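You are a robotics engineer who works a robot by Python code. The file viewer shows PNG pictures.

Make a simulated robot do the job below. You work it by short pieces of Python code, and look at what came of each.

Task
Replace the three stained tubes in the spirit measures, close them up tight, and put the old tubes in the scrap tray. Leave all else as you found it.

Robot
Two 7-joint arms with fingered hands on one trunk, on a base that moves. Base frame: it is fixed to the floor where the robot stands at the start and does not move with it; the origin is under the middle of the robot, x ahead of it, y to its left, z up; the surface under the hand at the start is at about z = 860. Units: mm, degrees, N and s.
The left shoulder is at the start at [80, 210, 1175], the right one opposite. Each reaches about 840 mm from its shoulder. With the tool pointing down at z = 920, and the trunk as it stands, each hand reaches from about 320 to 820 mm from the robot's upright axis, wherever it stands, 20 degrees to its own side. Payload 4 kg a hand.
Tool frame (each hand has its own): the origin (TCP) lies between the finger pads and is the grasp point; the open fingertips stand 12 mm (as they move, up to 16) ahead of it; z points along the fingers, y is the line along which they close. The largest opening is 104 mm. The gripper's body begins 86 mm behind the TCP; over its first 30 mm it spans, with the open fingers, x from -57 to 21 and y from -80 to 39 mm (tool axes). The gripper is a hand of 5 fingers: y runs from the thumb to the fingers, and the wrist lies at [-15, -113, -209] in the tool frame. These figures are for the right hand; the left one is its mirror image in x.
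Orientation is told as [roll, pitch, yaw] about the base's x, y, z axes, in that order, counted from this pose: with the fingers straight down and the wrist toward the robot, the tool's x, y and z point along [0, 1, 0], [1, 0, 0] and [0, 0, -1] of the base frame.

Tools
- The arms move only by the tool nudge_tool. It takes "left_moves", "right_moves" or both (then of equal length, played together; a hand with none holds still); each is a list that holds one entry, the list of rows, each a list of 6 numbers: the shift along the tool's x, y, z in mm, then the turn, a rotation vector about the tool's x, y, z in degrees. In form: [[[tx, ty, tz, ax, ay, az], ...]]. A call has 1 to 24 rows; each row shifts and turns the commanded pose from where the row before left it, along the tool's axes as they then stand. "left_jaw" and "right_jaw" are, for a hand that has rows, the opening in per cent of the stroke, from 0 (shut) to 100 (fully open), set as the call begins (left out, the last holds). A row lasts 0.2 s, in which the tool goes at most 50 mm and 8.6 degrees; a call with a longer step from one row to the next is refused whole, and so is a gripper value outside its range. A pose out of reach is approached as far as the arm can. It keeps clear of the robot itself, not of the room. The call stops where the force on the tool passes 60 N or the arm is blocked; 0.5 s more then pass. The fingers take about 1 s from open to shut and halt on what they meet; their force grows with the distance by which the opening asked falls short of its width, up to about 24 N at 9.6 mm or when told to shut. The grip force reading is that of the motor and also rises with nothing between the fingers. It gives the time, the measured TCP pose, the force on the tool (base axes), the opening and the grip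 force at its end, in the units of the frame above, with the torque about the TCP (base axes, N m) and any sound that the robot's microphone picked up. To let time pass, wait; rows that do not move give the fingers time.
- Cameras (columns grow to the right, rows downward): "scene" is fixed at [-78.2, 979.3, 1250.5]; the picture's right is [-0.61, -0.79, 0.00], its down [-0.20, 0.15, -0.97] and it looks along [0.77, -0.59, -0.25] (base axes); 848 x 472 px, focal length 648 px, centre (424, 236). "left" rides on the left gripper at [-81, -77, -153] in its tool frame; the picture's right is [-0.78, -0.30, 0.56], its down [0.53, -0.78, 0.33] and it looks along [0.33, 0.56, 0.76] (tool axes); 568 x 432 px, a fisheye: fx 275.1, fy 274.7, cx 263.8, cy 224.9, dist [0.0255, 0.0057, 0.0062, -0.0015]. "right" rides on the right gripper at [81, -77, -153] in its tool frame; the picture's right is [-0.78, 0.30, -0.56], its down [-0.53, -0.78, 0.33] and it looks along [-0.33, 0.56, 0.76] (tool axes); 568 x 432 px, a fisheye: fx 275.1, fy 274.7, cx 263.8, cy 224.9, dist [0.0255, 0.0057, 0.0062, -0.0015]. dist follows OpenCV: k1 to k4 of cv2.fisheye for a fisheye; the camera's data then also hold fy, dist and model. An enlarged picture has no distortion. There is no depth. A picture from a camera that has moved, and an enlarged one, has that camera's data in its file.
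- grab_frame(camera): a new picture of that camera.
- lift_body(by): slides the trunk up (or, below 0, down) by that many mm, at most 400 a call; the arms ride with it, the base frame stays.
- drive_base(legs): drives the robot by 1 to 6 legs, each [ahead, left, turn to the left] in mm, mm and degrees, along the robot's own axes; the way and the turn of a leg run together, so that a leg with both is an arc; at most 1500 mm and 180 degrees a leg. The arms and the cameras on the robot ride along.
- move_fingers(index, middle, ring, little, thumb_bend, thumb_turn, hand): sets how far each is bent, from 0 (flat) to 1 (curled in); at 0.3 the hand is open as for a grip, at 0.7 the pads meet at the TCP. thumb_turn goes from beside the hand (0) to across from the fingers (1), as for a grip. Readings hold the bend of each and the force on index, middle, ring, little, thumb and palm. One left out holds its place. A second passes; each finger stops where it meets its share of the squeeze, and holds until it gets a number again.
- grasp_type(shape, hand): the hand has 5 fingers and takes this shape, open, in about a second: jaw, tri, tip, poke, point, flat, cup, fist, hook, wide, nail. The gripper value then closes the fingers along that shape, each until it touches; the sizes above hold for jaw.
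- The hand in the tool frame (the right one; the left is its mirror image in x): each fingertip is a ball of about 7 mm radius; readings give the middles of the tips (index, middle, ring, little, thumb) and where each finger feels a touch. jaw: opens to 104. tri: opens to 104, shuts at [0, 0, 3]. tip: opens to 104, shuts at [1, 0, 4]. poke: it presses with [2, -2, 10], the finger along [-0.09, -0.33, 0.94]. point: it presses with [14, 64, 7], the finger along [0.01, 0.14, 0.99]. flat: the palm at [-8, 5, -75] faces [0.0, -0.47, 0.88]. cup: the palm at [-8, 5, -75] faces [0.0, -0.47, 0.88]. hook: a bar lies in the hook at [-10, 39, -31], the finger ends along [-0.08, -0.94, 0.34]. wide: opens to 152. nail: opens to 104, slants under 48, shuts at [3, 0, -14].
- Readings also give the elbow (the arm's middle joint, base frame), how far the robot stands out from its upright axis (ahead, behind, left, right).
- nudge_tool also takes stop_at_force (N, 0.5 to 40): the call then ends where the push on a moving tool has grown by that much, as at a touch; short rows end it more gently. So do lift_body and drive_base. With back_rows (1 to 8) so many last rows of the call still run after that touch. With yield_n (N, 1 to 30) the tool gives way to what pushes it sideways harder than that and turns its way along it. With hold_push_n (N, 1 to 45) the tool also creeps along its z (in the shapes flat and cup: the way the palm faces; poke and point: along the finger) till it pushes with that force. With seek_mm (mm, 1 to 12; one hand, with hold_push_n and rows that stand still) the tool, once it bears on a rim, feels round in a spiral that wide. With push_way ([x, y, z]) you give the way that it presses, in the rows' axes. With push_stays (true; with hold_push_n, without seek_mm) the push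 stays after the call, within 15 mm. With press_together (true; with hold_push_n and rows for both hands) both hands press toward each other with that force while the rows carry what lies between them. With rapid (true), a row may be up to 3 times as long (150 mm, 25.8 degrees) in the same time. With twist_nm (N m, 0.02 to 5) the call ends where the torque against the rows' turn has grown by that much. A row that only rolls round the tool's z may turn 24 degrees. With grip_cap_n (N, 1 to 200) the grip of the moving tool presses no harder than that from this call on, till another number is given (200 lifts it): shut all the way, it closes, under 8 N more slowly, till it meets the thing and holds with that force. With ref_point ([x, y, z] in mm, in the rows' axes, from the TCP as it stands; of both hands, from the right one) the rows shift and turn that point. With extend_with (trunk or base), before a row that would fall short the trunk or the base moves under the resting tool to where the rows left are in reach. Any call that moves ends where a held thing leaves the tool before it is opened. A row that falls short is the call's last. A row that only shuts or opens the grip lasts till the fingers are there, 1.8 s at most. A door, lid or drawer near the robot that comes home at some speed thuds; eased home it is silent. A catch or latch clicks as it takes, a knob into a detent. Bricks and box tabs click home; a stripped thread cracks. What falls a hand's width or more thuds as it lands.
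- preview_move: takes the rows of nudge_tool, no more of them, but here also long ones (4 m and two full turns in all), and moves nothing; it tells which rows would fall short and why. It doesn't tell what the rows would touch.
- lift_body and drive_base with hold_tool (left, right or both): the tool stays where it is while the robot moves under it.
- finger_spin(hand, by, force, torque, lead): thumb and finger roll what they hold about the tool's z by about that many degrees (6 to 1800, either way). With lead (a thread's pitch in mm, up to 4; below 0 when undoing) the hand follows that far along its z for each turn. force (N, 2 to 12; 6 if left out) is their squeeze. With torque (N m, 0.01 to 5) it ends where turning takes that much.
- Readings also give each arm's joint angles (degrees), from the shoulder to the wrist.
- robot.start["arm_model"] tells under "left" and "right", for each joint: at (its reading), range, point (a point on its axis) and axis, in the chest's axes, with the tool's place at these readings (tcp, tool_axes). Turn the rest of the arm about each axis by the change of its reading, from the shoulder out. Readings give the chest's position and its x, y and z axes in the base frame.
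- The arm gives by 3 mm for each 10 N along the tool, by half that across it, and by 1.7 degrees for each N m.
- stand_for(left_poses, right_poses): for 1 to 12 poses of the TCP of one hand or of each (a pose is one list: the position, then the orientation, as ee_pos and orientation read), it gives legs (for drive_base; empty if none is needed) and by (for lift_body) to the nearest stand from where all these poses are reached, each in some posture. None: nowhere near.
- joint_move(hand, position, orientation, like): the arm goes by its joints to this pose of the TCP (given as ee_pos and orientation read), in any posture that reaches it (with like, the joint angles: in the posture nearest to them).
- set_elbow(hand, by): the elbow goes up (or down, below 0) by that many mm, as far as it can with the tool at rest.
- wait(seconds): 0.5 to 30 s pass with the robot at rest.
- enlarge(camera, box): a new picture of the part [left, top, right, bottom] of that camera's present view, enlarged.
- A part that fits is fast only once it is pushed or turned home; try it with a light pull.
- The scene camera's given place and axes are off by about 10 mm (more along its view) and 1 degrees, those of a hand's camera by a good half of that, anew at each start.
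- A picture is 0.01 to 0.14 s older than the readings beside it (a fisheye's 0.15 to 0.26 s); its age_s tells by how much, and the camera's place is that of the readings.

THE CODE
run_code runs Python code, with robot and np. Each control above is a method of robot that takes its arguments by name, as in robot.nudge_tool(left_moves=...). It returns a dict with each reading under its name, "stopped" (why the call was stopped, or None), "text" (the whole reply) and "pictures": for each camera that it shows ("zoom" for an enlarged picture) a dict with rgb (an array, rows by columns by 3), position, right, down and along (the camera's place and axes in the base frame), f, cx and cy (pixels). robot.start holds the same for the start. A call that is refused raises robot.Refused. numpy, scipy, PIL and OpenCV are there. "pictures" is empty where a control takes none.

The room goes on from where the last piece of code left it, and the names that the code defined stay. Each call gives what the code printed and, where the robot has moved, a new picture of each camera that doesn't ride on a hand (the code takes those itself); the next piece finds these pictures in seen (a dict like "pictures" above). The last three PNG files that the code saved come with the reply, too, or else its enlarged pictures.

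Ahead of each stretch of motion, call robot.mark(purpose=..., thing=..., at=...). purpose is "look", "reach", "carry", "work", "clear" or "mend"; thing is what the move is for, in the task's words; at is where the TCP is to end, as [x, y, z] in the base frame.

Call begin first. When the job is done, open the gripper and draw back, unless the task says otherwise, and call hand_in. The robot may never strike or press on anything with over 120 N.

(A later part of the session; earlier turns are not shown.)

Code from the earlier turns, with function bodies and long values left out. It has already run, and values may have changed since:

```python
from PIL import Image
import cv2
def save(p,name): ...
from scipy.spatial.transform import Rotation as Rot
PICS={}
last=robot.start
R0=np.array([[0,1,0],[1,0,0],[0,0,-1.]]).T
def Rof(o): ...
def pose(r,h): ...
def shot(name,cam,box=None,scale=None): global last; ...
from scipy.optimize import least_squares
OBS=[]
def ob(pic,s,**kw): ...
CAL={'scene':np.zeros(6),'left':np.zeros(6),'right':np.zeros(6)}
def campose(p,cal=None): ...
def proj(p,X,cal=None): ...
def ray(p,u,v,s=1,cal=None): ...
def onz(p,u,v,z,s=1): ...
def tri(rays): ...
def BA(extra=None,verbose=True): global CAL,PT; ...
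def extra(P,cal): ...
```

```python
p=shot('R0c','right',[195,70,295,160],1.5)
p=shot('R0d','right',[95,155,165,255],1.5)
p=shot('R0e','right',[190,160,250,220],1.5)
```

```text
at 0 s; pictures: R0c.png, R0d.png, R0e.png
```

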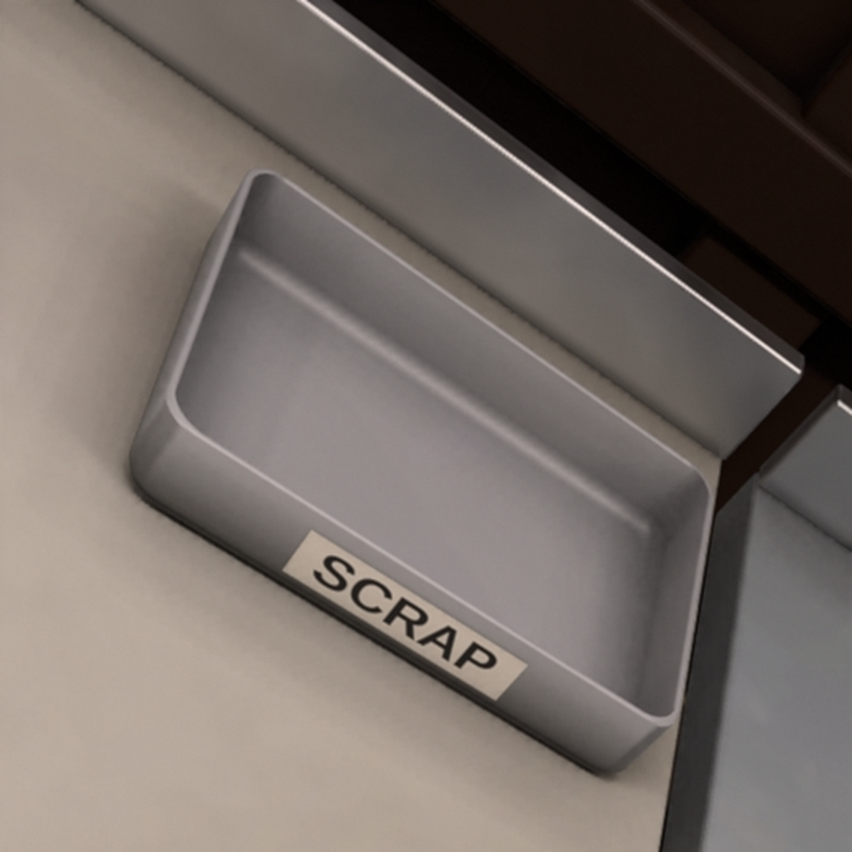

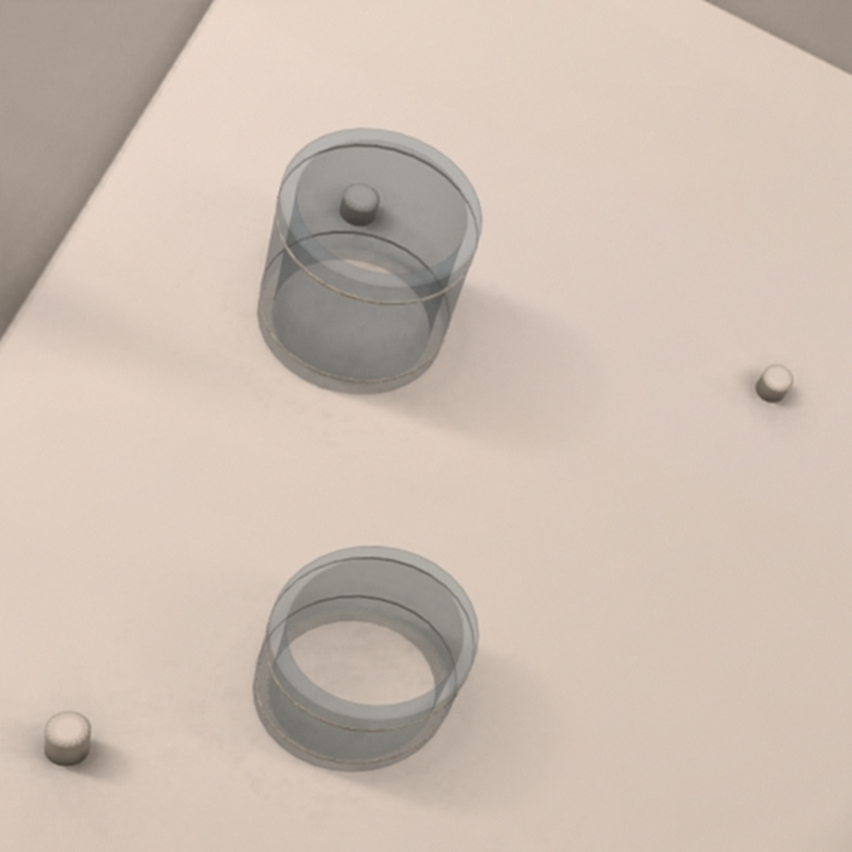

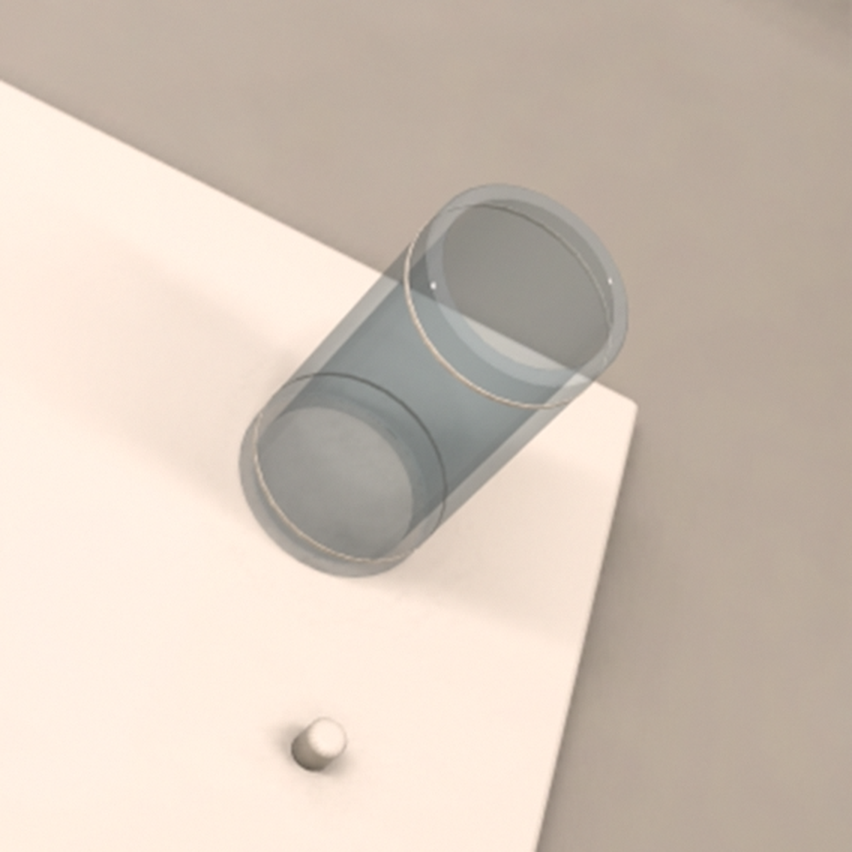

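```python
p=shot('S0R','scene',[360,272,440,398],1.8)
p=shot('S0G','scene',[412,245,492,372],1.8)
p=shot('S0B','scene',[460,218,540,348],1.8)
```

```text
at 0 s; pictures: S0R.png, S0G.png, S0B.png
```

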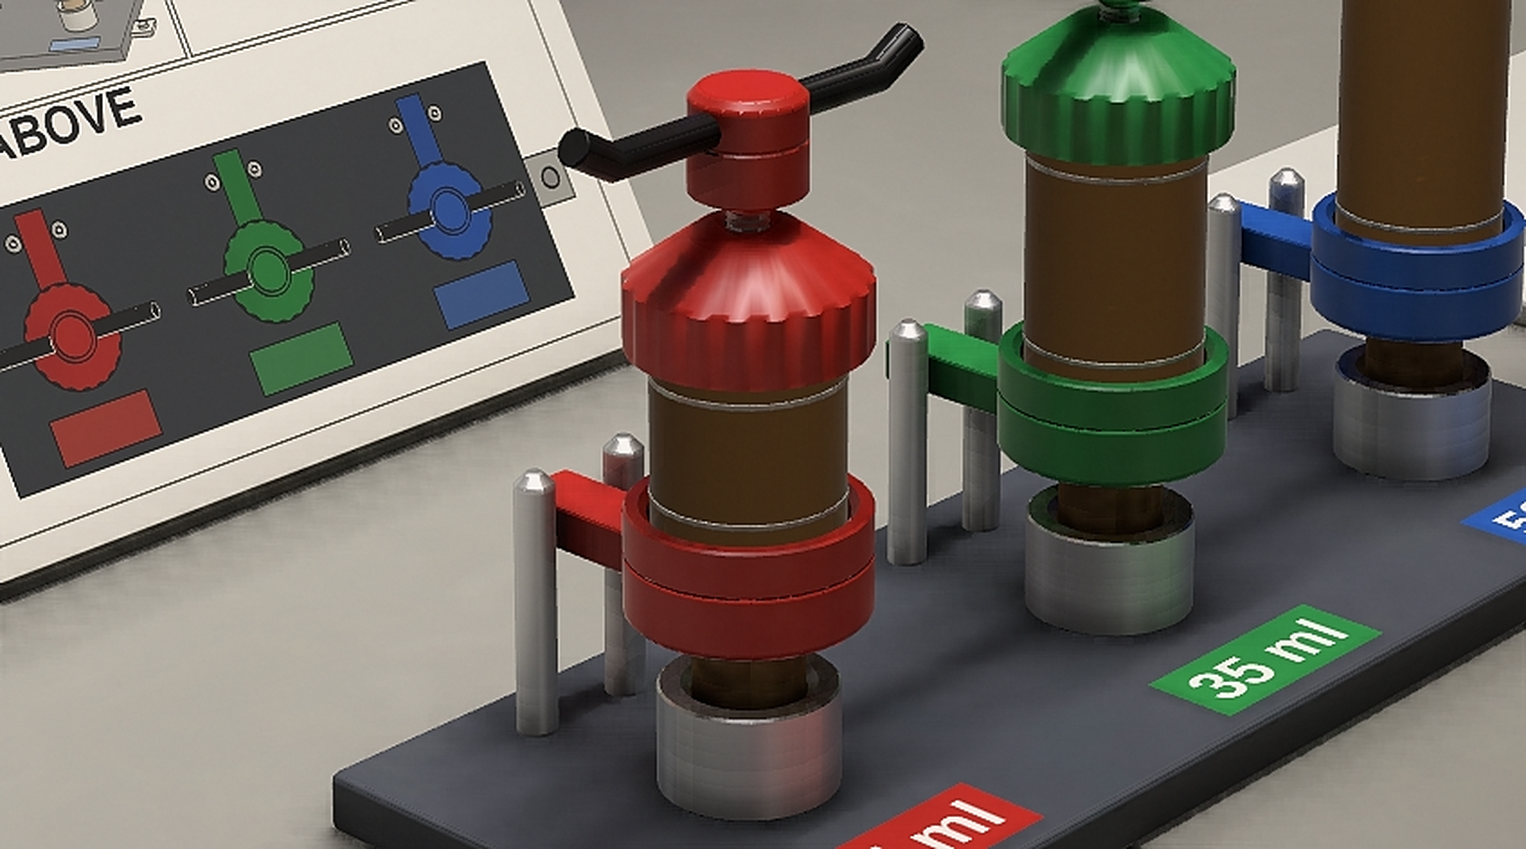

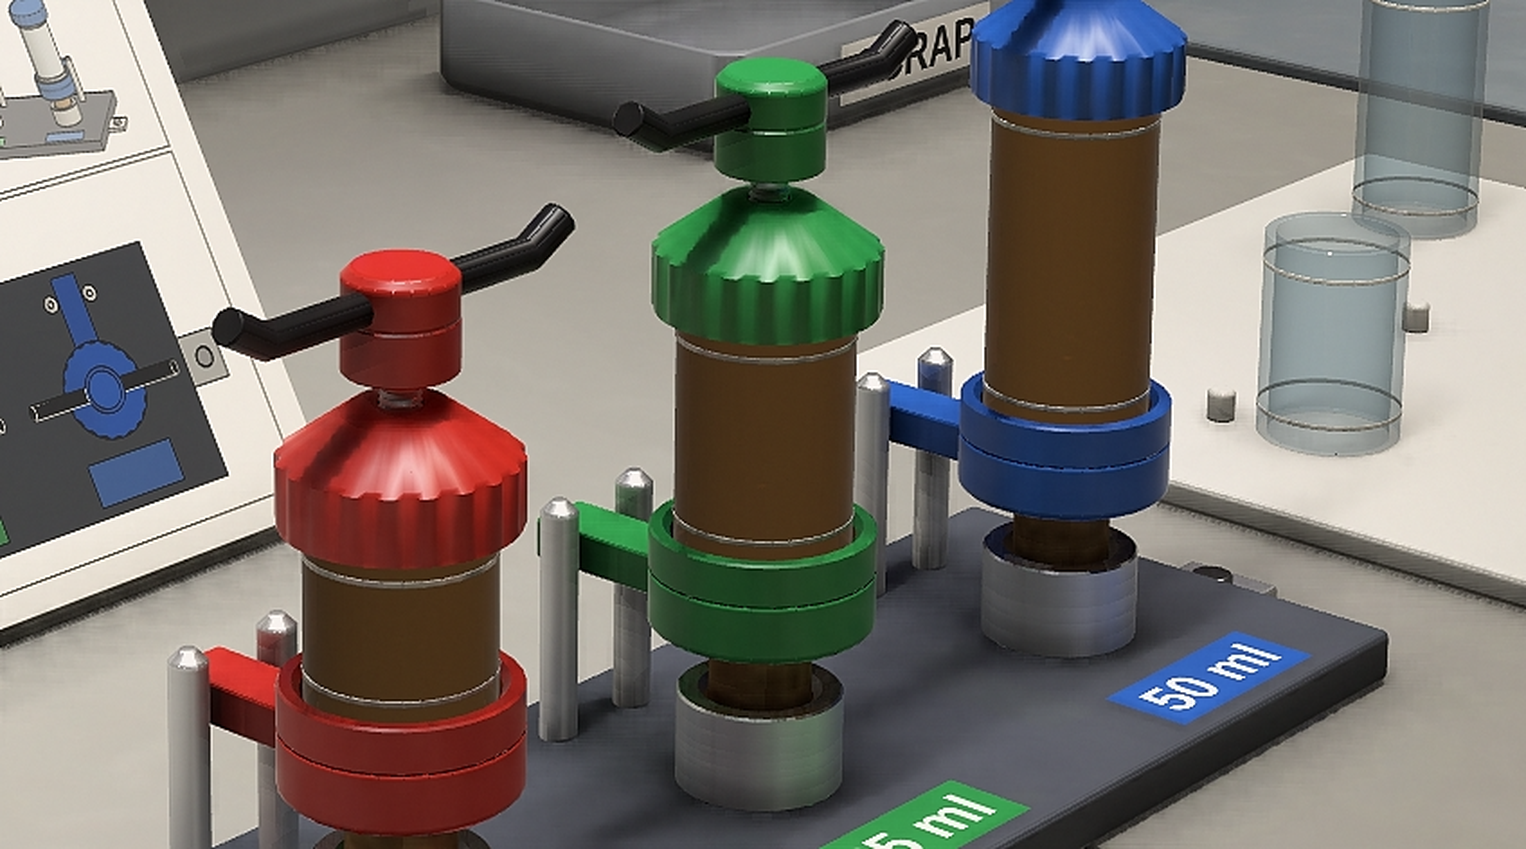

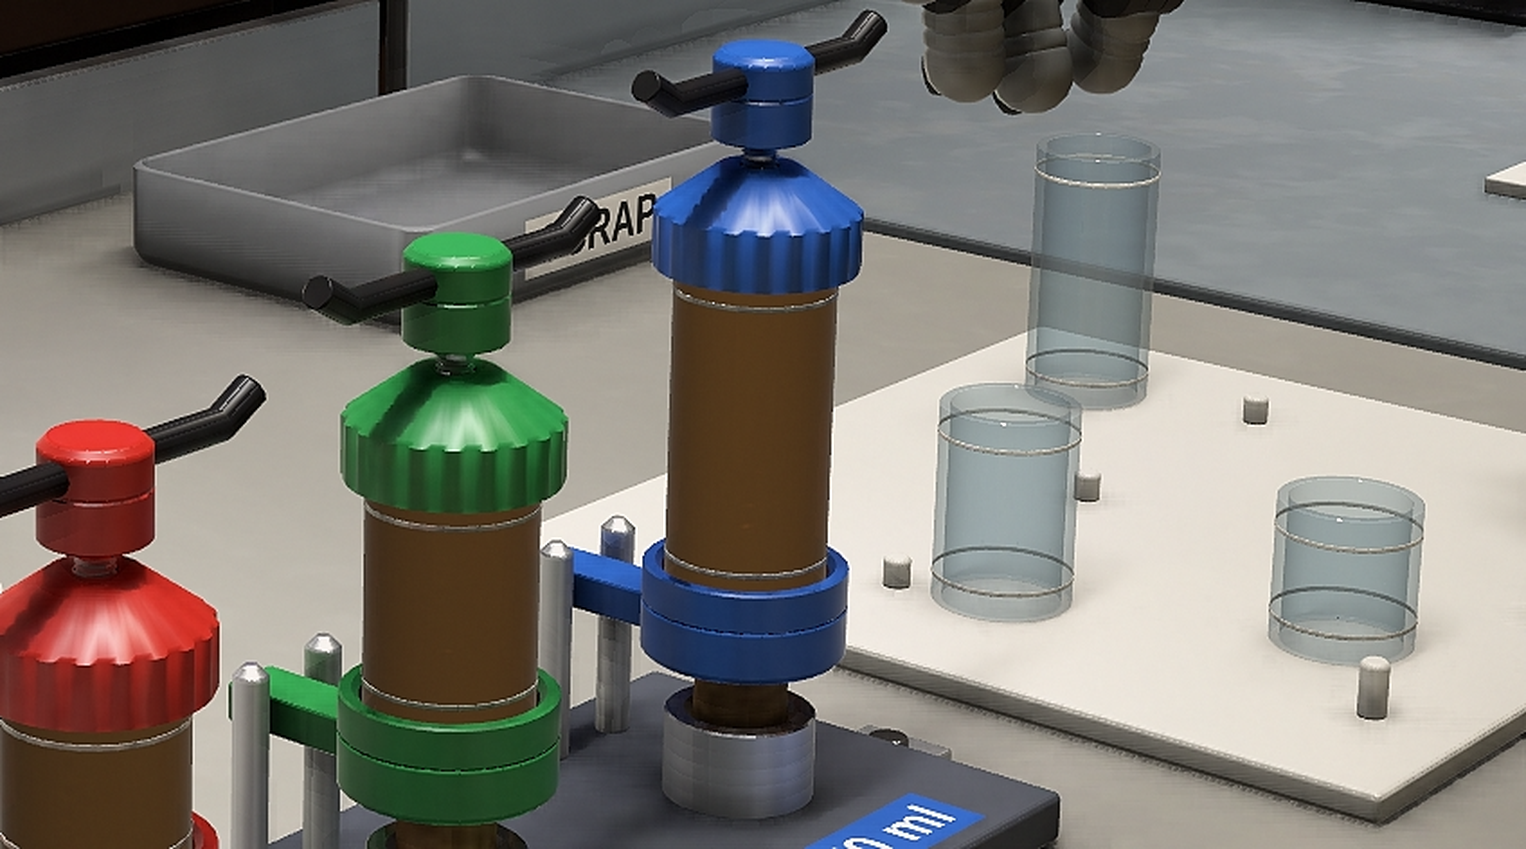

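```python
OBS=[o for o in OBS if not(o[0]=='S0b' and o[1][:3] in('l35','l50','l25'))]
ob('S0R',1.8,l35d=(1149,686),l35a=(1230,716),l35b=(1383,633),l35c=(1305,603),gpGR=(984,292),gpBR=(1285,171),gpBL=(1225,197),l25c=(963,782),l25b=(1046,817))
ob('S0G',1.8,l50d=(1107,698),l50a=(1177,724),l50b=(1311,655),l50c=(1238,631))
ob('R0b',1.5,gpGR=(108,267),gpBR=(506,445),gpBL=(430,410))
ob('R0d',1.5,p1=(68,730),q1=(361,201),q2=(776,380),tM=(379,209),tS=(373,633))
ob('R0e',1.5,q3=(324,739),pC=(635,401),tT=(521,286))
ob('S0B',1.8,pC=(1044,327),tT=(1098,148),tM=(1011,403),tS=(1351,498),p1=(1375,662),q1=(897,560),q2=(1088,475),q3=(1256,399),pA=(1378,802),trNL=(405,229),trFL=(136,166),trFR=(484,76))
ob('R0c',1.5,trNL=(168,412),trFL=(254,170),trFR=(712,482))
BA(extra)
```

```text
rms 0.5846580454259231 [('L0a', 'l25c', np.float64(1.0)), ('L0a', 'l35d', np.float64(0.8)), ('L0a', 'l35a', np.float64(0.9)), ('L0a', 'l35b', np.float64(1.0)), ('L0a', 'l35c', np.float64(0.8)), ('S0a', 'pB', np.float64(0.9)), ('R0a', 'p1', np.float64(1.3)), ('R0a', 'pB', np.float64(1.0)), ('L0d', 'p1', np.float64(1.2)), ('L0d', 'pA', np.float64(0.8)), ('S0R', 'l35d', np.float64(1.1)), ('S0R', 'l35a', np.float64(0.8)), ('S0R', 'l35c', np.float64(1.5)), ('S0G', 'l50a', np.float64(1.0)), ('R0e', 'pC', np.float64(0.9)), ('S0B', 'pC', np.float64(0.9)), ('S0B', 'trNL', np.float64(1.2)), ('S0B', 'trFR', np.float64(1.0)), ('R0c', 'trNL', np.float64(1.7)), ('R0c', 'trFR', np.float64(1.3))]
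scene [4.85, -1.2, 14.76, 0.68, -0.07, -0.72]
left [-2.14, -2.43, 8.26, 0.11, 0.3, 0.19]
right [-0.01, 4.68, -5.93, 0.25, -0.38, -0.22]
fFR [635.8 305.  873.7] [5.  3.3 5.9]
fNR [526.1 282.4 873.7] [4.1 3.  5.8]
gpBL [610.1 360.7 925.3] [4.6 3.4 5.3]
gpBR [614.4 338.8 925.4] [4.6 3.3 5.3]
gpGR [593.5 440.7 925.9] [4.5 3.8 5.3]
l25b [483.8 511.6 875.6] [3.9 4.2 5.7]
l25c [503.  516.5 875.7] [4.  4.3 5.7]
l35a [494.7 457.3 875.5] [3.9 3.8 5.7]
l35b [503.6 410.7 875.6] [4.  3.5 5.7]
l35c [524.  414.8 875.7] [4.1 3.6 5.7]
l35d [515.5 461.4 875.5] [4.1 3.9 5.7]
l50a [515.7 356.3 875.5] [4.  3.2 5.7]
l50b [525.6 307.3 875.5] [4.1 3.1 5.7]
l50c [543.9 311.1 875.6] [4.2 3.1 5.7]
l50d [534.3 360.  875.6] [4.1 3.3 5.7]
p1 [520.1 179.8 883.9] [4.1 3.1 5.6]
p2 [538.8  87.4 883.9] [4.3 3.6 5.7]
p3 [557.4  -5.6 883.9] [4.6 4.3 5.7]
pA [488.6 217.1 869.3] [3.9 3.  5.8]
pB [544.  -54.1 869.4] [4.6 4.8 5.8]
pC [792.   -1.2 869.8] [6.8 4.7 6.1]
pD [738.5 268.9 869.3] [6.  3.5 5.8]
q1 [651.3 206.4 876.9] [5.1 3.3 5.8]
q2 [669.8 113.6 876.9] [5.3 3.7 5.8]
q3 [688.1  21.5 876.8] [5.7 4.3 5.8]
scR [580.7 280.7 870. ] [4.5 3.1 5.9]
tM [627.8 192.7 923. ] [4.8 3.2 5.4]
tS [556.6 146.3 908.5] [4.4 3.3 5.4]
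tT [736.9  40.8 944.8] [6.  4.2 5.3]
tipBL [ 562.3  382.6 1044.6] [4.2 3.4 4.3]
tipBR [ 579.1  299.4 1045.1] [4.2 3.1 4.3]
topB [ 570.1  341.1 1044.6] [4.2 3.2 4.3]
topG [ 548.9  443.6 1022.1] [4.1 3.7 4.5]
trFL [1036.   172.3  894.6] [9.2 4.4 6.1]
trFR [1070.8   -6.8  895.7] [10.   5.5  6.2]
trNL [923.2 148.3 894.1] [8.  4.1 6. ]
at 0 s; pictures: none, as the robot has not moved
```

```python
AM=robot.start['arm_model']
def fk(h,q,pts=False):
    m=AM[h];R=np.eye(3);t=np.zeros(3);P=[];A=[]
    for i in range(7):
        p=np.array(m['point'][i]);a=np.array(m['axis'][i]);a=a/np.linalg.norm(a)
        P.append(R@p+t);A.append(R@a)
        Ri=Rot.from_rotvec(a*np.radians(q[i]-m['at'][i])).as_matrix()
        t=t+R@(p-Ri@p);R=R@Ri
    x=R@np.array(m['tcp'])+t;Rt=R@np.array(m['tool_axes']).T
    return (x,Rt,np.array(P),np.array(A)) if pts else (x,Rt)
def ik(h,x,R,q0=None,mar=3,w=0.002):
    m=AM[h];rg=np.array(m['range']);q0=np.array(m['at'] if q0 is None else q0,float)
    q0=np.clip(q0,rg[:,0]+mar+.1,rg[:,1]-mar-.1)
    def f(q):
        a,b=fk(h,q)
        return np.concatenate([a-x,Rot.from_matrix(b@R.T).as_rotvec()*300,(q-q0)*w])
    s=least_squares(f,q0,bounds=(rg[:,0]+mar,rg[:,1]-mar),max_nfev=60)
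    return s.x,np.linalg.norm(s.fun[:6])
for uv in [(0,447),(530,565)]:print('edge',onz('R0a',*uv,863))
G=PT['topG'][:2];B=PT['topB'][:2]
ang=np.degrees(np.arctan2(*(PT['pD']-PT['pA'])[[1,0]]));print(ang,np.degrees(np.arctan2(*(PT['fFR']-PT['fNR'])[[1,0]])),np.degrees(np.arctan2(*(G-B)[[1,0]]))-90,np.linalg.norm(G-B))
TH=11.6;U=np.array([np.cos(np.radians(TH)),np.sin(np.radians(TH))]);V=np.array([-U[1],U[0]])
def uv(x):return np.array([(x[:2]-G)@U,(x[:2]-G)@V])
for k in ['tS','tM','tT','p1','p2','p3','q1','q2','q3','pA','pB','pC','pD','trNL','trFL','trFR','fNR','fFR']:print(k,uv(PT[k]))
print('edge',uv(onz('R0a',0,447,863)),uv(onz('R0a',530,565,863)),'robot',uv(np.zeros(2)))
print('card',uv(onz('R0b',579,272,863,1.5)),uv(onz('R0b',770,86,863,1.5)))
print('backsplash',uv(onz('R0c',720,458,863,1.5)),uv(onz('R0c',250,130,863,1.5)))
shot('Rfull','right');shot('Lfull','left')
for u,v in [(0,848),(85,745),(150,730),(255,780),(285,860)]:print('base',onz('Rfull',u/2,v/2,200))
P=fk('right',AM['right']['at'],True)[2];print(np.linalg.norm(P[3]-P[1]),np.linalg.norm(P[5]-P[3]))
```

```text
edge [437.4 224.2 863. ]
edge [ 512.  -140.7  863. ]
11.714650832456359 11.64017928603126 11.666613253525071 104.71418471116611
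tS [ -52.3 -292.8]
tM [  26.8 -261.6]
tT [ 103.1 -432.4]
p1 [ -81.3 -252.6]
p2 [ -81.6 -346.9]
p3 [ -82.  -441.7]
q1 [  52.6 -253. ]
q2 [  52.  -347.6]
q3 [  51.4 -441.5]
pA [-104.6 -209.8]
pB [-104.9 -486.6]
pC [ 148.6 -484.6]
pD [ 150.6 -209.3]
trNL [ 307.3 -364.5]
trFL [ 422.6 -363.8]
trFR [ 420.6 -546.2]
fNR [ -54.8 -153.4]
fFR [  57.2 -153.3]
edge [-153.3 -192.6] [-153.7 -565. ] robot [-626.9 -324.2]
card [184.3 -64. ] [370.  -65.4]
backsplash [ 484.6 -566.2] [ 483.9 -362.4]
base [-110.1  270.   200. ]
base [151.3 204.7 200. ]
base [237.8 109.3 200. ]
base [ 240.  -108.6  200. ]
base [ 109.3 -223.6  200. ]
300.7215323185222 300.7115894008743
at 0 s; pictures: Rfull.png, Lfull.png
```

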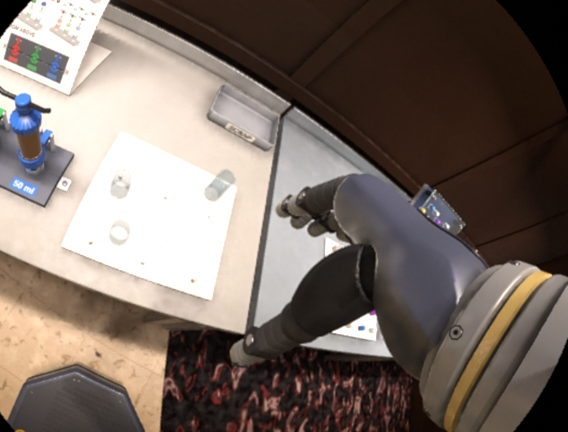

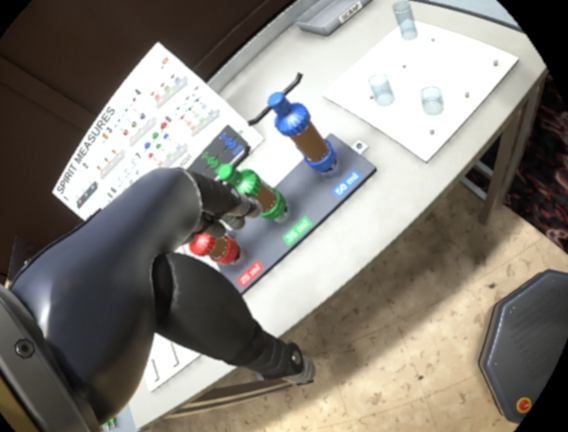

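```python
AX={'G':G.copy(),'B':B.copy(),'R':2*G-B}
def side(pic,uL,uR,v,ax,s=1):
    # silhouette edges -> lateral offset from axis, radius, z
    out=[]
    for u in (uL,uR):
        o,d=ray(pic,u,v,s);dh=d[:2]/np.linalg.norm(d[:2]);n=np.array([dh[1],-dh[0]])
        t=((ax-o[:2])@dh)/np.linalg.norm(d[:2]);X=o+t*d
        out.append(((X[:2]-ax)@n,X[2]))
    return dict(off=round((out[0][0]+out[1][0])/2,2),r=round((out[1][0]-out[0][0])/2,2),z=round((out[0][1]+out[1][1])/2,1))
def front(pic,u,v,ax,r,s=1):
    o,d=ray(pic,u,v,s);dh=d[:2]/np.linalg.norm(d[:2])
    t=((ax-o[:2])@dh-r)/np.linalg.norm(d[:2]);return round((o+t*d)[2],1)
a=AX['R']
for n,(uL,uR,v) in dict(hub=(687,809,150),stem=(725,771,220),cap=(622,876,310),tube=(650,848,450),body=(623,874,560),cork=(692,807,680),sock=(657,841,730)).items():print(n,side('S0R',uL,uR,v,a,1.8))
for n,(v,r) in dict(hubtop=(91,0),hubgroove=(157,11),hubbot=(211,11),capTop=(233,5.5),capShoulder=(321,23),capBot=(394,23),ringU=(410,18),ringL=(529,18),bodyTop=(557,23),bodyGroove=(600,23),bodyBot=(658,23),sockTop=(716,17),sockBot=(820,17)).items():print(n,front('S0R',748,v,a,r,1.8))
a=AX['G'];print('G')
for n,(uL,uR,v) in dict(hub=(715,827,130),cap=(652,885,270),tube=(675,855,440),body=(649,877,560),sock=(676,843,740)).items():print(n,side('S0G',uL,uR,v,a,1.8))
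for n,(v,r) in dict(hubtop=(74,0),hubgroove=(133,11),hubbot=(183,11),capTop=(203,5.5),capShoulder=(277,23),capBot=(345,23),ringU=(360,18),ringL=(545,18),bodyTop=(569,23),bodyGroove=(609,23),bodyBot=(663,23),sockTop=(717,17),sockBot=(811,17)).items():print(n,front('S0G',768,v,a,r,1.8))
a=AX['B'];print('B')
for n,(uL,uR,v) in dict(hub=(712,813,100),cap=(653,864,230),tube=(669,833,440),body=(641,847,600),sock=(663,815,750)).items():print(n,side('S0B',uL,uR,v,a,1.8))
for n,(v,r) in dict(hubtop=(52,0),hubgroove=(104,11),hubbot=(150,11),capTop=(167,5.5),capShoulder=(232,23),capBot=(294,23),ringU=(309,18),ringL=(577,18),bodyTop=(599,23),bodyGroove=(635,23),bodyBot=(684,23),sockTop=(734,17),sockBot=(818,17)).items():print(n,front('S0B',755,v,a,r,1.8))
print('tubes',side('S0B',1033,1156,260,PT['tT'][:2],1.8),side('S0B',935,1078,500,PT['tM'][:2],1.8),side('S0B',1273,1422,560,PT['tS'][:2],1.8))
for k,u,vs in (('tT',1092,(189,391,410)),('tM',1005,(454,596,621)),('tS',1346,(551,638,664))):print(k,[front('S0B',u,v,PT[k][:2],18,1.8) for v in vs])
```

```text
hub {'off': np.float64(-0.17), 'r': np.float64(10.72), 'z': np.float64(996.3)}
stem {'off': np.float64(-0.15), 'r': np.float64(4.06), 'z': np.float64(983.2)}
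cap {'off': np.float64(0.09), 'r': np.float64(22.51), 'z': np.float64(966.6)}
tube {'off': np.float64(0.14), 'r': np.float64(17.7), 'z': np.float64(939.8)}
body {'off': np.float64(0.11), 'r': np.float64(22.58), 'z': np.float64(918.7)}
cork {'off': np.float64(0.32), 'r': np.float64(10.42), 'z': np.float64(895.0)}
sock {'off': np.float64(0.26), 'r': np.float64(16.72), 'z': np.float64(885.2)}
hubtop 1007.1
hubgroove 998.7
hubbot 988.8
capTop 982.8
capShoulder 973.2
capBot 959.7
ringU 954.7
ringL 932.4
bodyTop 929.4
bodyGroove 921.2
bodyBot 910.2
sockTop 896.2
sockBot 876.0
G
hub {'off': np.float64(-0.03), 'r': np.float64(10.86), 'z': np.float64(1010.7)}
cap {'off': np.float64(0.11), 'r': np.float64(22.77), 'z': np.float64(982.3)}
tube {'off': np.float64(0.22), 'r': np.float64(17.77), 'z': np.float64(947.0)}
body {'off': np.float64(0.38), 'r': np.float64(22.66), 'z': np.float64(921.8)}
sock {'off': np.float64(0.55), 'r': np.float64(16.78), 'z': np.float64(883.0)}
hubtop 1021.9
hubgroove 1013.3
hubbot 1003.3
capTop 997.5
capShoulder 988.3
capBot 974.6
ringU 969.9
ringL 931.9
bodyTop 928.9
bodyGroove 920.7
bodyBot 909.4
sockTop 895.4
sockBot 875.4
B
hub {'off': np.float64(0.01), 'r': np.float64(10.81), 'z': np.float64(1034.0)}
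cap {'off': np.float64(0.25), 'r': np.float64(22.74), 'z': np.float64(1005.0)}
tube {'off': np.float64(0.53), 'r': np.float64(17.89), 'z': np.float64(957.1)}
body {'off': np.float64(0.41), 'r': np.float64(22.69), 'z': np.float64(919.9)}
sock {'off': np.float64(0.71), 'r': np.float64(16.9), 'z': np.float64(884.2)}
hubtop 1044.5
hubgroove 1035.6
hubbot 1025.5
capTop 1020.4
capShoulder 1010.7
capBot 997.0
ringU 992.3
ringL 931.7
bodyTop 928.5
bodyGroove 920.3
bodyBot 909.0
sockTop 895.0
sockBot 875.2
tubes {'off': np.float64(0.9), 'r': np.float64(17.75), 'z': np.float64(910.8)} {'off': np.float64(0.02), 'r': np.float64(17.88), 'z': np.float64(897.3)} {'off': np.float64(0.11), 'r': np.float64(17.84), 'z': np.float64(892.4)}
tT [np.float64(936.9), np.float64(876.0), np.float64(870.2)]
tM [np.float64(915.3), np.float64(877.9), np.float64(871.3)]
tS [np.float64(900.8), np.float64(878.4), np.float64(871.7)]
at 0 s; pictures: none, as the robot has not moved
```

```python
def W(u,v,z):return np.array([*(G+u*U+v*V),z])
def Rz(a):return Rot.from_euler('z',a,degrees=True).as_matrix()
def Ry(a):return Rot.from_euler('y',a,degrees=True).as_matrix()
def ikf(h,st,u,v,z,yaw,pitch=0,q0=None):
    u0,v0,th,lift=st
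    x=Rz(-th)@np.array([u-u0,v-v0,z-1174.5-lift]);R=Rz(yaw-th)@Ry(pitch)@R0
    return ik(h,x,R,q0)
import time
def test(st,verbose=False):
    L=[('right',0,105,997,15,0),('right',0,105,1050,15,0),('right',0,0,1012,15,0),('right',0,-105,1035,15,0),('right',0,-105,1120,15,0),('right',0,105,950,15,0),
       ('right',-52,-293,895,0,0),('right',103,-432,930,0,0),('right',-60,-400,880,0,0),('right',345,-400,900,0,0),('right',345,-450,920,0,0),('right',345,-500,935,0,0),('right',345,-450,990,0,0),
       ('left',0,105,965,-15,0),('left',0,-105,1003,-15,0),('left',0,-105,1070,-15,0),('left',0,300,1070,0,0)]
    out=[]
    for h,u,v,z,yaw,pi in L:
        q,e=ikf(h,st,u,v,z,yaw,pi);out.append(round(e))
        if verbose:print(h,u,v,z,yaw,q,round(e,1))
    return out
t=time.time()
for st in [(-450,-170,0,0),(-450,-170,0,100),(-450,-200,15,0),(-450,-200,15,100),(-430,-230,20,50),(-430,-230,20,120),(-430,-230,30,100)]:
    print(st,test(st))
print(time.time()-t)
```

```text
(-450, -170, 0, 0) [0, 0, 0, 0, 0, 0, 0, 0, 0, 9, 11, 18, 10, 0, 0, 0, 0]
(-450, -170, 0, 100) [0, 0, 0, 0, 0, 0, 0, 0, 0, 25, 25, 29, 14, 0, 0, 0, 0]
(-450, -200, 15, 0) [0, 0, 0, 0, 0, 0, 0, 0, 0, 0, 0, 0, 0, 0, 0, 0, 0]
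(-450, -200, 15, 100) [0, 0, 0, 0, 0, 0, 0, 0, 0, 0, 0, 0, 0, 0, 0, 0, 0]
(-430, -230, 20, 50) [0, 0, 0, 0, 0, 0, 0, 0, 0, 0, 0, 0, 0, 0, 0, 0, 0]
(-430, -230, 20, 120) [0, 0, 0, 0, 0, 0, 0, 0, 10, 0, 0, 0, 0, 0, 0, 0, 0]
(-430, -230, 30, 100) [0, 0, 0, 0, 0, 0, 0, 0, 17, 0, 0, 0, 0, 0, 0, 0, 0]
15.566641330718994
at 0 s; pictures: none, as the robot has not moved
```

```python
for st in [(-440,-200,15,80),(-440,-170,18,80)]:
    print(st);test(st,True)
```

```text
(-440, -200, 15, 80)
right 0 105 997 15 [-62.3  55.1  23.4  62.2 -43.6 -84.1  36.1] 0.0
right 0 105 1050 15 [-59.2  60.1  17.2  63.  -40.8 -91.3  34.6] 0.0
right 0 0 1012 15 [-63.7  43.8  28.4  89.2 -40.3 -93.   21.4] 0.0
right 0 -105 1035 15 [ -64.3   39.4   38.   109.7  -38.8 -100.3    4.1] 0.0
right 0 -105 1120 15 [ -60.1   55.4   31.8  107.8  -48.3 -110.4   -4.4] 0.0
right 0 105 950 15 [-61.2  50.5  21.6  59.9 -41.4 -79.3  40.1] 0.0
right -52 -293 895 0 [-61.8 -23.3  37.9 129.  -11.1 -83.   43.3] 0.0
right 103 -432 930 0 [-27.9  34.6  72.2 106.5 -12.4 -84.9 -38.2] 0.0
right -60 -400 880 0 [-76.9  45.4 136.4 130.2   1.9 -73.3 -60.2] 0.0
right 345 -400 900 0 [  5.6  62.5  45.9  34.3 -28.8 -52.5 -18.3] 0.0
right 345 -450 920 0 [ 10.7  64.9  47.   34.2 -27.1 -55.4 -24.5] 0.0
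right 345 -500 935 0 [ 17.   68.   47.7  30.8 -26.2 -56.6 -29.4] 0.0
right 345 -450 990 0 [  8.3  70.7  49.7  39.9 -31.7 -64.  -25.4] 0.0
left 0 105 965 -15 [ 54.3  44.4 -66.5 101.7  46.8 -77.8  -2.7] 0.0
left 0 -105 1003 -15 [ 18.9  51.9 -68.  106.6  31.9 -88.   36. ] 0.0
left 0 -105 1070 -15 [ 16.8  65.4 -64.  107.   43.9 -93.6  41.2] 0.0
left 0 300 1070 0 [ 56.6  61.5 -44.6  82.5  56.8 -87.9 -11.9] 0.0
(-440, -170, 18, 80)
right 0 105 997 15 [-58.   48.3  19.2  73.8 -39.  -89.5  33.7] 0.0
right 0 105 1050 15 [-61.3  55.9  25.   74.6 -45.3 -93.1  27.6] 0.0
right 0 0 1012 15 [-65.7  40.9  35.9  98.2 -41.8 -94.   15.5] 0.0
right 0 -105 1035 15 [ -60.4   35.7   39.4  117.1  -36.2 -103.6    0.4] 0.0
right 0 -105 1120 15 [ -58.4   55.4   35.9  115.   -50.8 -112.   -12.2] 0.0
right 0 105 950 15 [-56.8  43.2  17.4  71.7 -36.7 -84.4  38. ] 0.0
right -52 -293 895 0 [-43.  -28.9  31.7 132.3  -6.6 -76.7  36.4] 0.0
right 103 -432 930 0 [-18.2  35.9  73.5 106.4 -10.1 -87.4 -45.3] 0.0
right -60 -400 880 0 [-55.9  46.1 134.8 129.6   4.6 -82.1 -74.5] 0.0
right 345 -400 900 0 [ 11.   61.5  47.7  37.3 -26.3 -54.4 -24.5] 0.0
right 345 -450 920 0 [ 16.9  64.6  48.5  35.6 -25.3 -56.9 -29.9] 0.0
right 345 -500 935 0 [ 23.8  68.4  48.9  30.4 -25.  -57.6 -34.1] 0.0
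right 345 -450 990 0 [ 15.2  69.9  48.1  41.2 -27.8 -66.  -29.3] 0.0
left 0 105 965 -15 [ 46.7  46.5 -69.  101.5  44.9 -76.2   4.1] 0.0
left 0 -105 1003 -15 [  9.9  55.9 -69.2 102.   32.4 -86.4  41.1] 0.0
left 0 -105 1070 -15 [  8.9  69.8 -67.1 102.5  44.9 -90.8  45.9] 0.0
left 0 300 1070 0 [ 52.3  62.  -48.3  85.7  56.6 -86.7  -6. ] 0.0
at 0 s; pictures: none, as the robot has not moved
```

```python
from scipy.ndimage import map_coordinates, gaussian_filter
def snap(name,cam,box=None):
    # like shot, but saves no file
    if box is None:
        r=robot.grab_frame(camera=cam); p=dict(r['pictures'][cam])
    else:
        r=robot.enlarge(camera=cam,box=[int(round(b)) for b in box]); p=dict(r['pictures']['zoom'])
    p['cam']=cam
    if cam!='scene': p['tool']=pose(last,cam)
    PICS[name]=p;return p
def boxfor(cam,X,pad=8,minw=None):
    p=snap('_full_'+cam,cam);uv_=proj(p,np.atleast_2d(X));H,Wd=p['rgb'].shape[:2]
    lo=uv_.min(0)-pad;hi=uv_.max(0)+pad
    if lo[0]<-pad or lo[1]<-pad or hi[0]>Wd+pad or hi[1]>H+pad:return None
    return [max(lo[0],0),max(lo[1],0),min(hi[0],Wd),min(hi[1],H)]
def chroma(rgb,c):
    f=rgb.astype(float)
    r,g,b=f[...,0],f[...,1],f[...,2]
    return {'R':r-(g+b)/2,'G':g-(r+b)/2,'B':b-(r+g)/2}[c]
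def findlabel(pic,lab):
    p=PICS[pic];c={'l25':'R','l35':'G','l50':'B'}[lab]
    ch=gaussian_filter(chroma(p['rgb'],c),0.8)
    pred=proj(p,np.array([LP[lab+k] for k in 'abcd']))
    m=np.zeros(ch.shape,np.uint8);cv2.fillConvexPoly(m,pred.astype(np.int32),1)
    if m.sum()<50:return None
    hi=np.percentile(ch[m>0],75);lo=np.median(ch[cv2.dilate(m,np.ones((41,41),np.uint8))>m])
    mask=(ch>(hi+lo)/2).astype(np.uint8)
    cs,_=cv2.findContours(mask,cv2.RETR_EXTERNAL,cv2.CHAIN_APPROX_NONE)
    def ov(cn):
        t=np.zeros_like(m);cv2.drawContours(t,[cn],-1,1,-1);return (t&m).sum()
    cs=sorted(cs,key=cv2.contourArea)[-4:]
    cn=max(cs,key=ov);hull=cv2.convexHull(cn)
    ar=cv2.contourArea(hull)/m.sum()
    if not .85<ar<1.15:return None
    M=cv2.moments(hull);cen=np.array([M['m10'],M['m01']])/M['m00']
    M2=cv2.moments(pred.astype(np.float32));q=pred+cen-np.array([M2['m10'],M2['m01']])/M2['m00']
    for it,w in enumerate((12,5,4)):
        lines=[]
        for i in range(4):
            a,b=q[i],q[(i+1)%4];t=(b-a)/np.linalg.norm(b-a);n=np.array([t[1],-t[0]])
            if n@(a-q.mean(0))<0:n=-n
            pts=[]
            ss=np.arange(-w,w+.01,.25)
            for f in np.linspace(.12,.88,30):
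                x=a+f*(b-a);S=x+ss[:,None]*n
                pr=map_coordinates(ch,[S[:,1],S[:,0]],order=1);g=-np.gradient(pr);g=gaussian_filter(g,2)
                k=np.argmax(g);wv=np.clip(g-0.5*g[k],0,None)*(np.abs(ss-ss[k])<3)
                if wv.sum()>0:pts.append(x+n*(wv@ss)/wv.sum())
            vx,vy,x0,y0=cv2.fitLine(np.array(pts,np.float32),cv2.DIST_HUBER,0.5,0.01,0.01).ravel()
            lines.append(np.cross([x0,y0,1],[x0+vx*100,y0+vy*100,1]))
        q=np.array([(lambda z:z[:2]/z[2])(np.cross(lines[i-1],lines[i])) for i in range(4)])
    return q
LP={}
for lab,v0 in (('l25',104.7),('l35',0),('l50',-104.7)):
    for k,(du,dv) in zip('abcd',((-50,24.5),(-50,-24.5),(-30,-24.5),(-30,24.5))):LP[lab+k]=W(du,v0+dv,875.5)
def labels(tag,cam,labs=('l25','l35','l50'),add=True):
    ims=[]
    for lab in labs:
        b=boxfor(cam,np.array([LP[lab+k] for k in 'abcd']))
        if b is None:continue
        n=f'{tag}_{lab}';p=snap(n,cam,b);q=findlabel(n,lab)
        im=p['rgb'].copy()
        if q is not None:
            for x in q:cv2.drawMarker(im,tuple(int(round(t)) for t in x),(255,255,0),cv2.MARKER_CROSS,12,1)
            if add:ob(n,1,**{lab+k:tuple(x) for k,x in zip('abcd',q)})
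        print(n,'ok' if q is not None else 'none')
        ims.append(cv2.resize(im,(int(im.shape[1]*400/im.shape[0]),400)))
    return ims
OBS=[o for o in OBS if o[1][:3] not in('l35','l50','l25')]
a=labels('S0','scene');b=labels('L0','left')+labels('R0','right',('l50',))
Image.fromarray(np.hstack(a)).save('a.png');Image.fromarray(np.hstack(b)).save('b.png')
BA(extra)
```

```text
S0_l25 ok
S0_l35 ok
S0_l50 ok
L0_l25 ok
L0_l35 ok
L0_l50 ok
R0_l50 ok
rms 0.47703533436418055 [('S0a', 'pB', np.float64(0.9)), ('R0a', 'p1', np.float64(1.3)), ('R0a', 'pB', np.float64(0.9)), ('L0d', 'p1', np.float64(1.2)), ('R0e', 'pC', np.float64(0.9)), ('S0B', 'pC', np.float64(0.9)), ('S0B', 'trNL', np.float64(1.2)), ('S0B', 'trFR', np.float64(1.0)), ('R0c', 'trNL', np.float64(1.7)), ('R0c', 'trFR', np.float64(1.4))]
scene [3.67, 0.9, 11.97, 0.8, -0.1, -0.68]
left [-2.03, -2.22, 8.23, 0.21, 0.24, 0.09]
right [0.69, 4.4, -6.33, 0.32, -0.21, -0.21]
fFR [638.4 304.8 872.2] [5.  3.3 5.9]
fNR [528.  282.  872.3] [4.1 3.  5.7]
gpBL [612.4 360.7 924.3] [4.6 3.4 5.3]
gpBR [616.7 338.7 924.4] [4.6 3.3 5.3]
gpGR [595.7 441.  924.8] [4.5 3.7 5.3]
l25a [475.2 561.9 874.2] [3.9 4.5 5.7]
l25b [485.2 512.9 874.1] [3.9 4.1 5.7]
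l25c [504.7 516.8 874.1] [4.  4.1 5.7]
l25d [494.8 565.8 874.2] [4.  4.5 5.7]
l35a [496.1 459.  874.1] [3.9 3.7 5.7]
l35b [506.  410.  874.1] [3.9 3.4 5.7]
l35c [525.6 414.  874.1] [4.1 3.5 5.7]
l35d [515.6 463.  874.1] [4.  3.7 5.7]
l50a [516.9 356.2 874.1] [4.  3.2 5.7]
l50b [526.8 307.1 874.1] [4.1 3.  5.7]
l50c [546.4 311.1 874.1] [4.2 3.1 5.7]
l50d [536.5 360.1 874.1] [4.1 3.2 5.7]
p1 [521.9 179.  882.7] [4.1 3.1 5.6]
p2 [540.8  86.1 882.7] [4.3 3.6 5.6]
p3 [559.6  -7.4 882.8] [4.6 4.3 5.6]
pA [490.3 216.5 868. ] [3.9 3.  5.7]
pB [546.2 -56.3 868.1] [4.6 4.8 5.7]
pC [795.5  -3.1 869.2] [6.8 4.7 6. ]
pD [741.9 268.6 868. ] [6.  3.5 5.7]
q1 [653.9 205.7 875.9] [5.1 3.3 5.7]
q2 [672.5 112.4 875.9] [5.3 3.7 5.7]
q3 [691.   19.8 875.9] [5.6 4.3 5.7]
scR [583.1 280.4 868.5] [4.5 3.1 5.9]
tM [630.1 192.  922.2] [4.8 3.2 5.3]
tS [558.6 145.4 907.5] [4.4 3.3 5.4]
tT [739.8  39.2 944.4] [6.  4.2 5.2]
tipBL [ 563.9  382.9 1044.1] [4.2 3.3 4.3]
tipBR [ 580.9  299.3 1044.8] [4.2 3.  4.3]
topB [ 571.8  341.2 1044.1] [4.2 3.1 4.3]
topG [ 550.4  444.2 1021.4] [4.1 3.6 4.5]
trFL [1040.8  171.2  894.5] [9.2 4.4 6.1]
trFR [1075.9   -8.9  895.7] [10.   5.5  6.1]
trNL [927.3 147.2 893.8] [7.9 4.1 5.9]
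at 0 s; pictures: b.png
```

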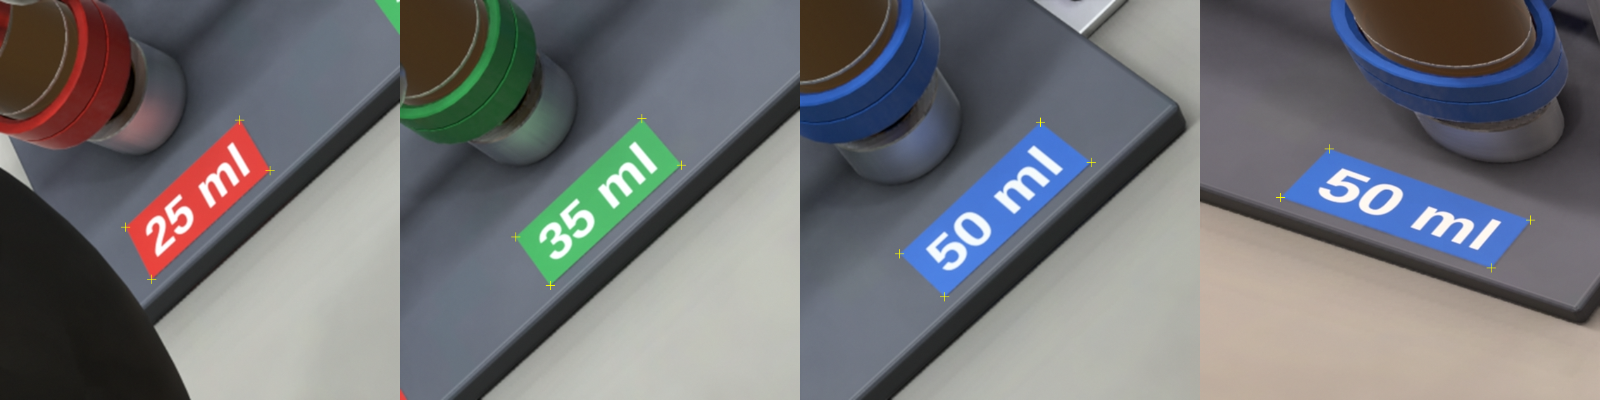

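```python
G=PT['topG'][:2].copy();TH=11.44;U=np.array([np.cos(np.radians(TH)),np.sin(np.radians(TH))]);V=np.array([-U[1],U[0]])
for k in LP:LP[k]=PT[k].copy()
def rep(r,hs=('left','right')):
    global last
    last=r
    print('t',r['time'],'stopped:',r['stopped'])
    for h in hs:
        x=np.array(r[h+'_ee_pos'])
        print(h,x,'uv',uv(x),'ori',r[h+'_orientation'],'F',r[h+'_ft_force'],'M',r[h+'_moment'],'gap',r[h+'_finger_gap'],'ff',r[h+'_finger forces'],'q',r[h+'_joint angles'])
    for l in r['text'].split('\n'):
        if not(l.startswith(('left_','right_','time','trunk travel','stands out','chest','robot x'))):print('  >',l)
    return r
tgt=W(-440,-200,0)[:2];th=np.radians(TH+15+0.3)
D=(Rz(0.3)@np.array([*(tgt-np.array([-1.6,3.3])),0]))[:2]
M=np.array([[np.sin(th),-(1-np.cos(th))],[1-np.cos(th),np.sin(th)]])/th
al=np.linalg.solve(M,D);print(tgt,al)
robot.mark(purpose='reach',thing='spirit measures',at=W(30,-50,1259).tolist())
rep(robot.lift_body(by=80))
labels('L1','left');labels('R1','right',('l50',))
r=rep(robot.drive_base(legs=[[float(al[0]),float(al[1]),float(np.degrees(th))]]))
print(r['robot x, y, heading'],r['chest position'],r['chest axes'])
shot('L2','left',scale=2);shot('R2','right',scale=2);
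```

```text
[158.8 160.9] [193.7 118.4]
t 1.6 stopped: None
left [ 368.3  411.1 1159.4] uv [-185.1    3.6] ori [-0.1, 0.0, 0.0] F [0.7, -0.1, -0.1] M [0.02, 0.01, -0.03] gap 103.7 ff [0.0, 0.0, 0.1, 0.1, 0.0, 0.0] q [78.5, 63.1, -30.4, 112.8, 68.7, -115.4, 5.1]
right [ 492.9   24.2 1257.8] uv [-139.7 -400.3] ori [-0.2, 0.1, 0.0] F [0.7, -0.8, 0.4] M [-0.01, 0.01, 0.02] gap 103.6 ff [0.0, 0.0, 0.0, 0.1, 0.0, 0.1] q [-53.6, 82.8, 23.3, 82.0, -55.1, -115.3, -2.0]
L1_l25 ok
L1_l35 ok
L1_l50 ok
R1_l50 ok
t 3.8 stopped: None
left [ 305.5  694.5 1159.7] uv [-190.4  293.9] ori [-0.2, 0.3, 26.7] F [0.1, 0.3, -0.7] M [0.02, 0.0, -0.01] gap 103.7 ff [0.0, 0.1, 0.0, 0.0, 0.0, 0.0] q [78.4, 63.2, -30.4, 112.7, 68.7, -115.4, 5.1]
right [ 591.   404.8 1258.6] uv [ 31.9 -46.7] ori [-0.3, 0.2, 26.7] F [-0.5, 0.5, 0.3] M [-0.05, -0.01, -0.02] gap 103.6 ff [0.0, 0.1, 0.0, 0.0, 0.1, 0.0] q [-53.6, 83.0, 23.3, 81.8, -55.1, -115.4, -1.9]
[160.8, 158.2, 26.5] [162.3, 163.7, 1254.4] [[0.8933, 0.4494, -0.0032], [-0.4495, 0.8933, -0.003], [0.0015, 0.0041, 1.0]]
at 4 s; pictures: scene, L2.png, R2.png
```

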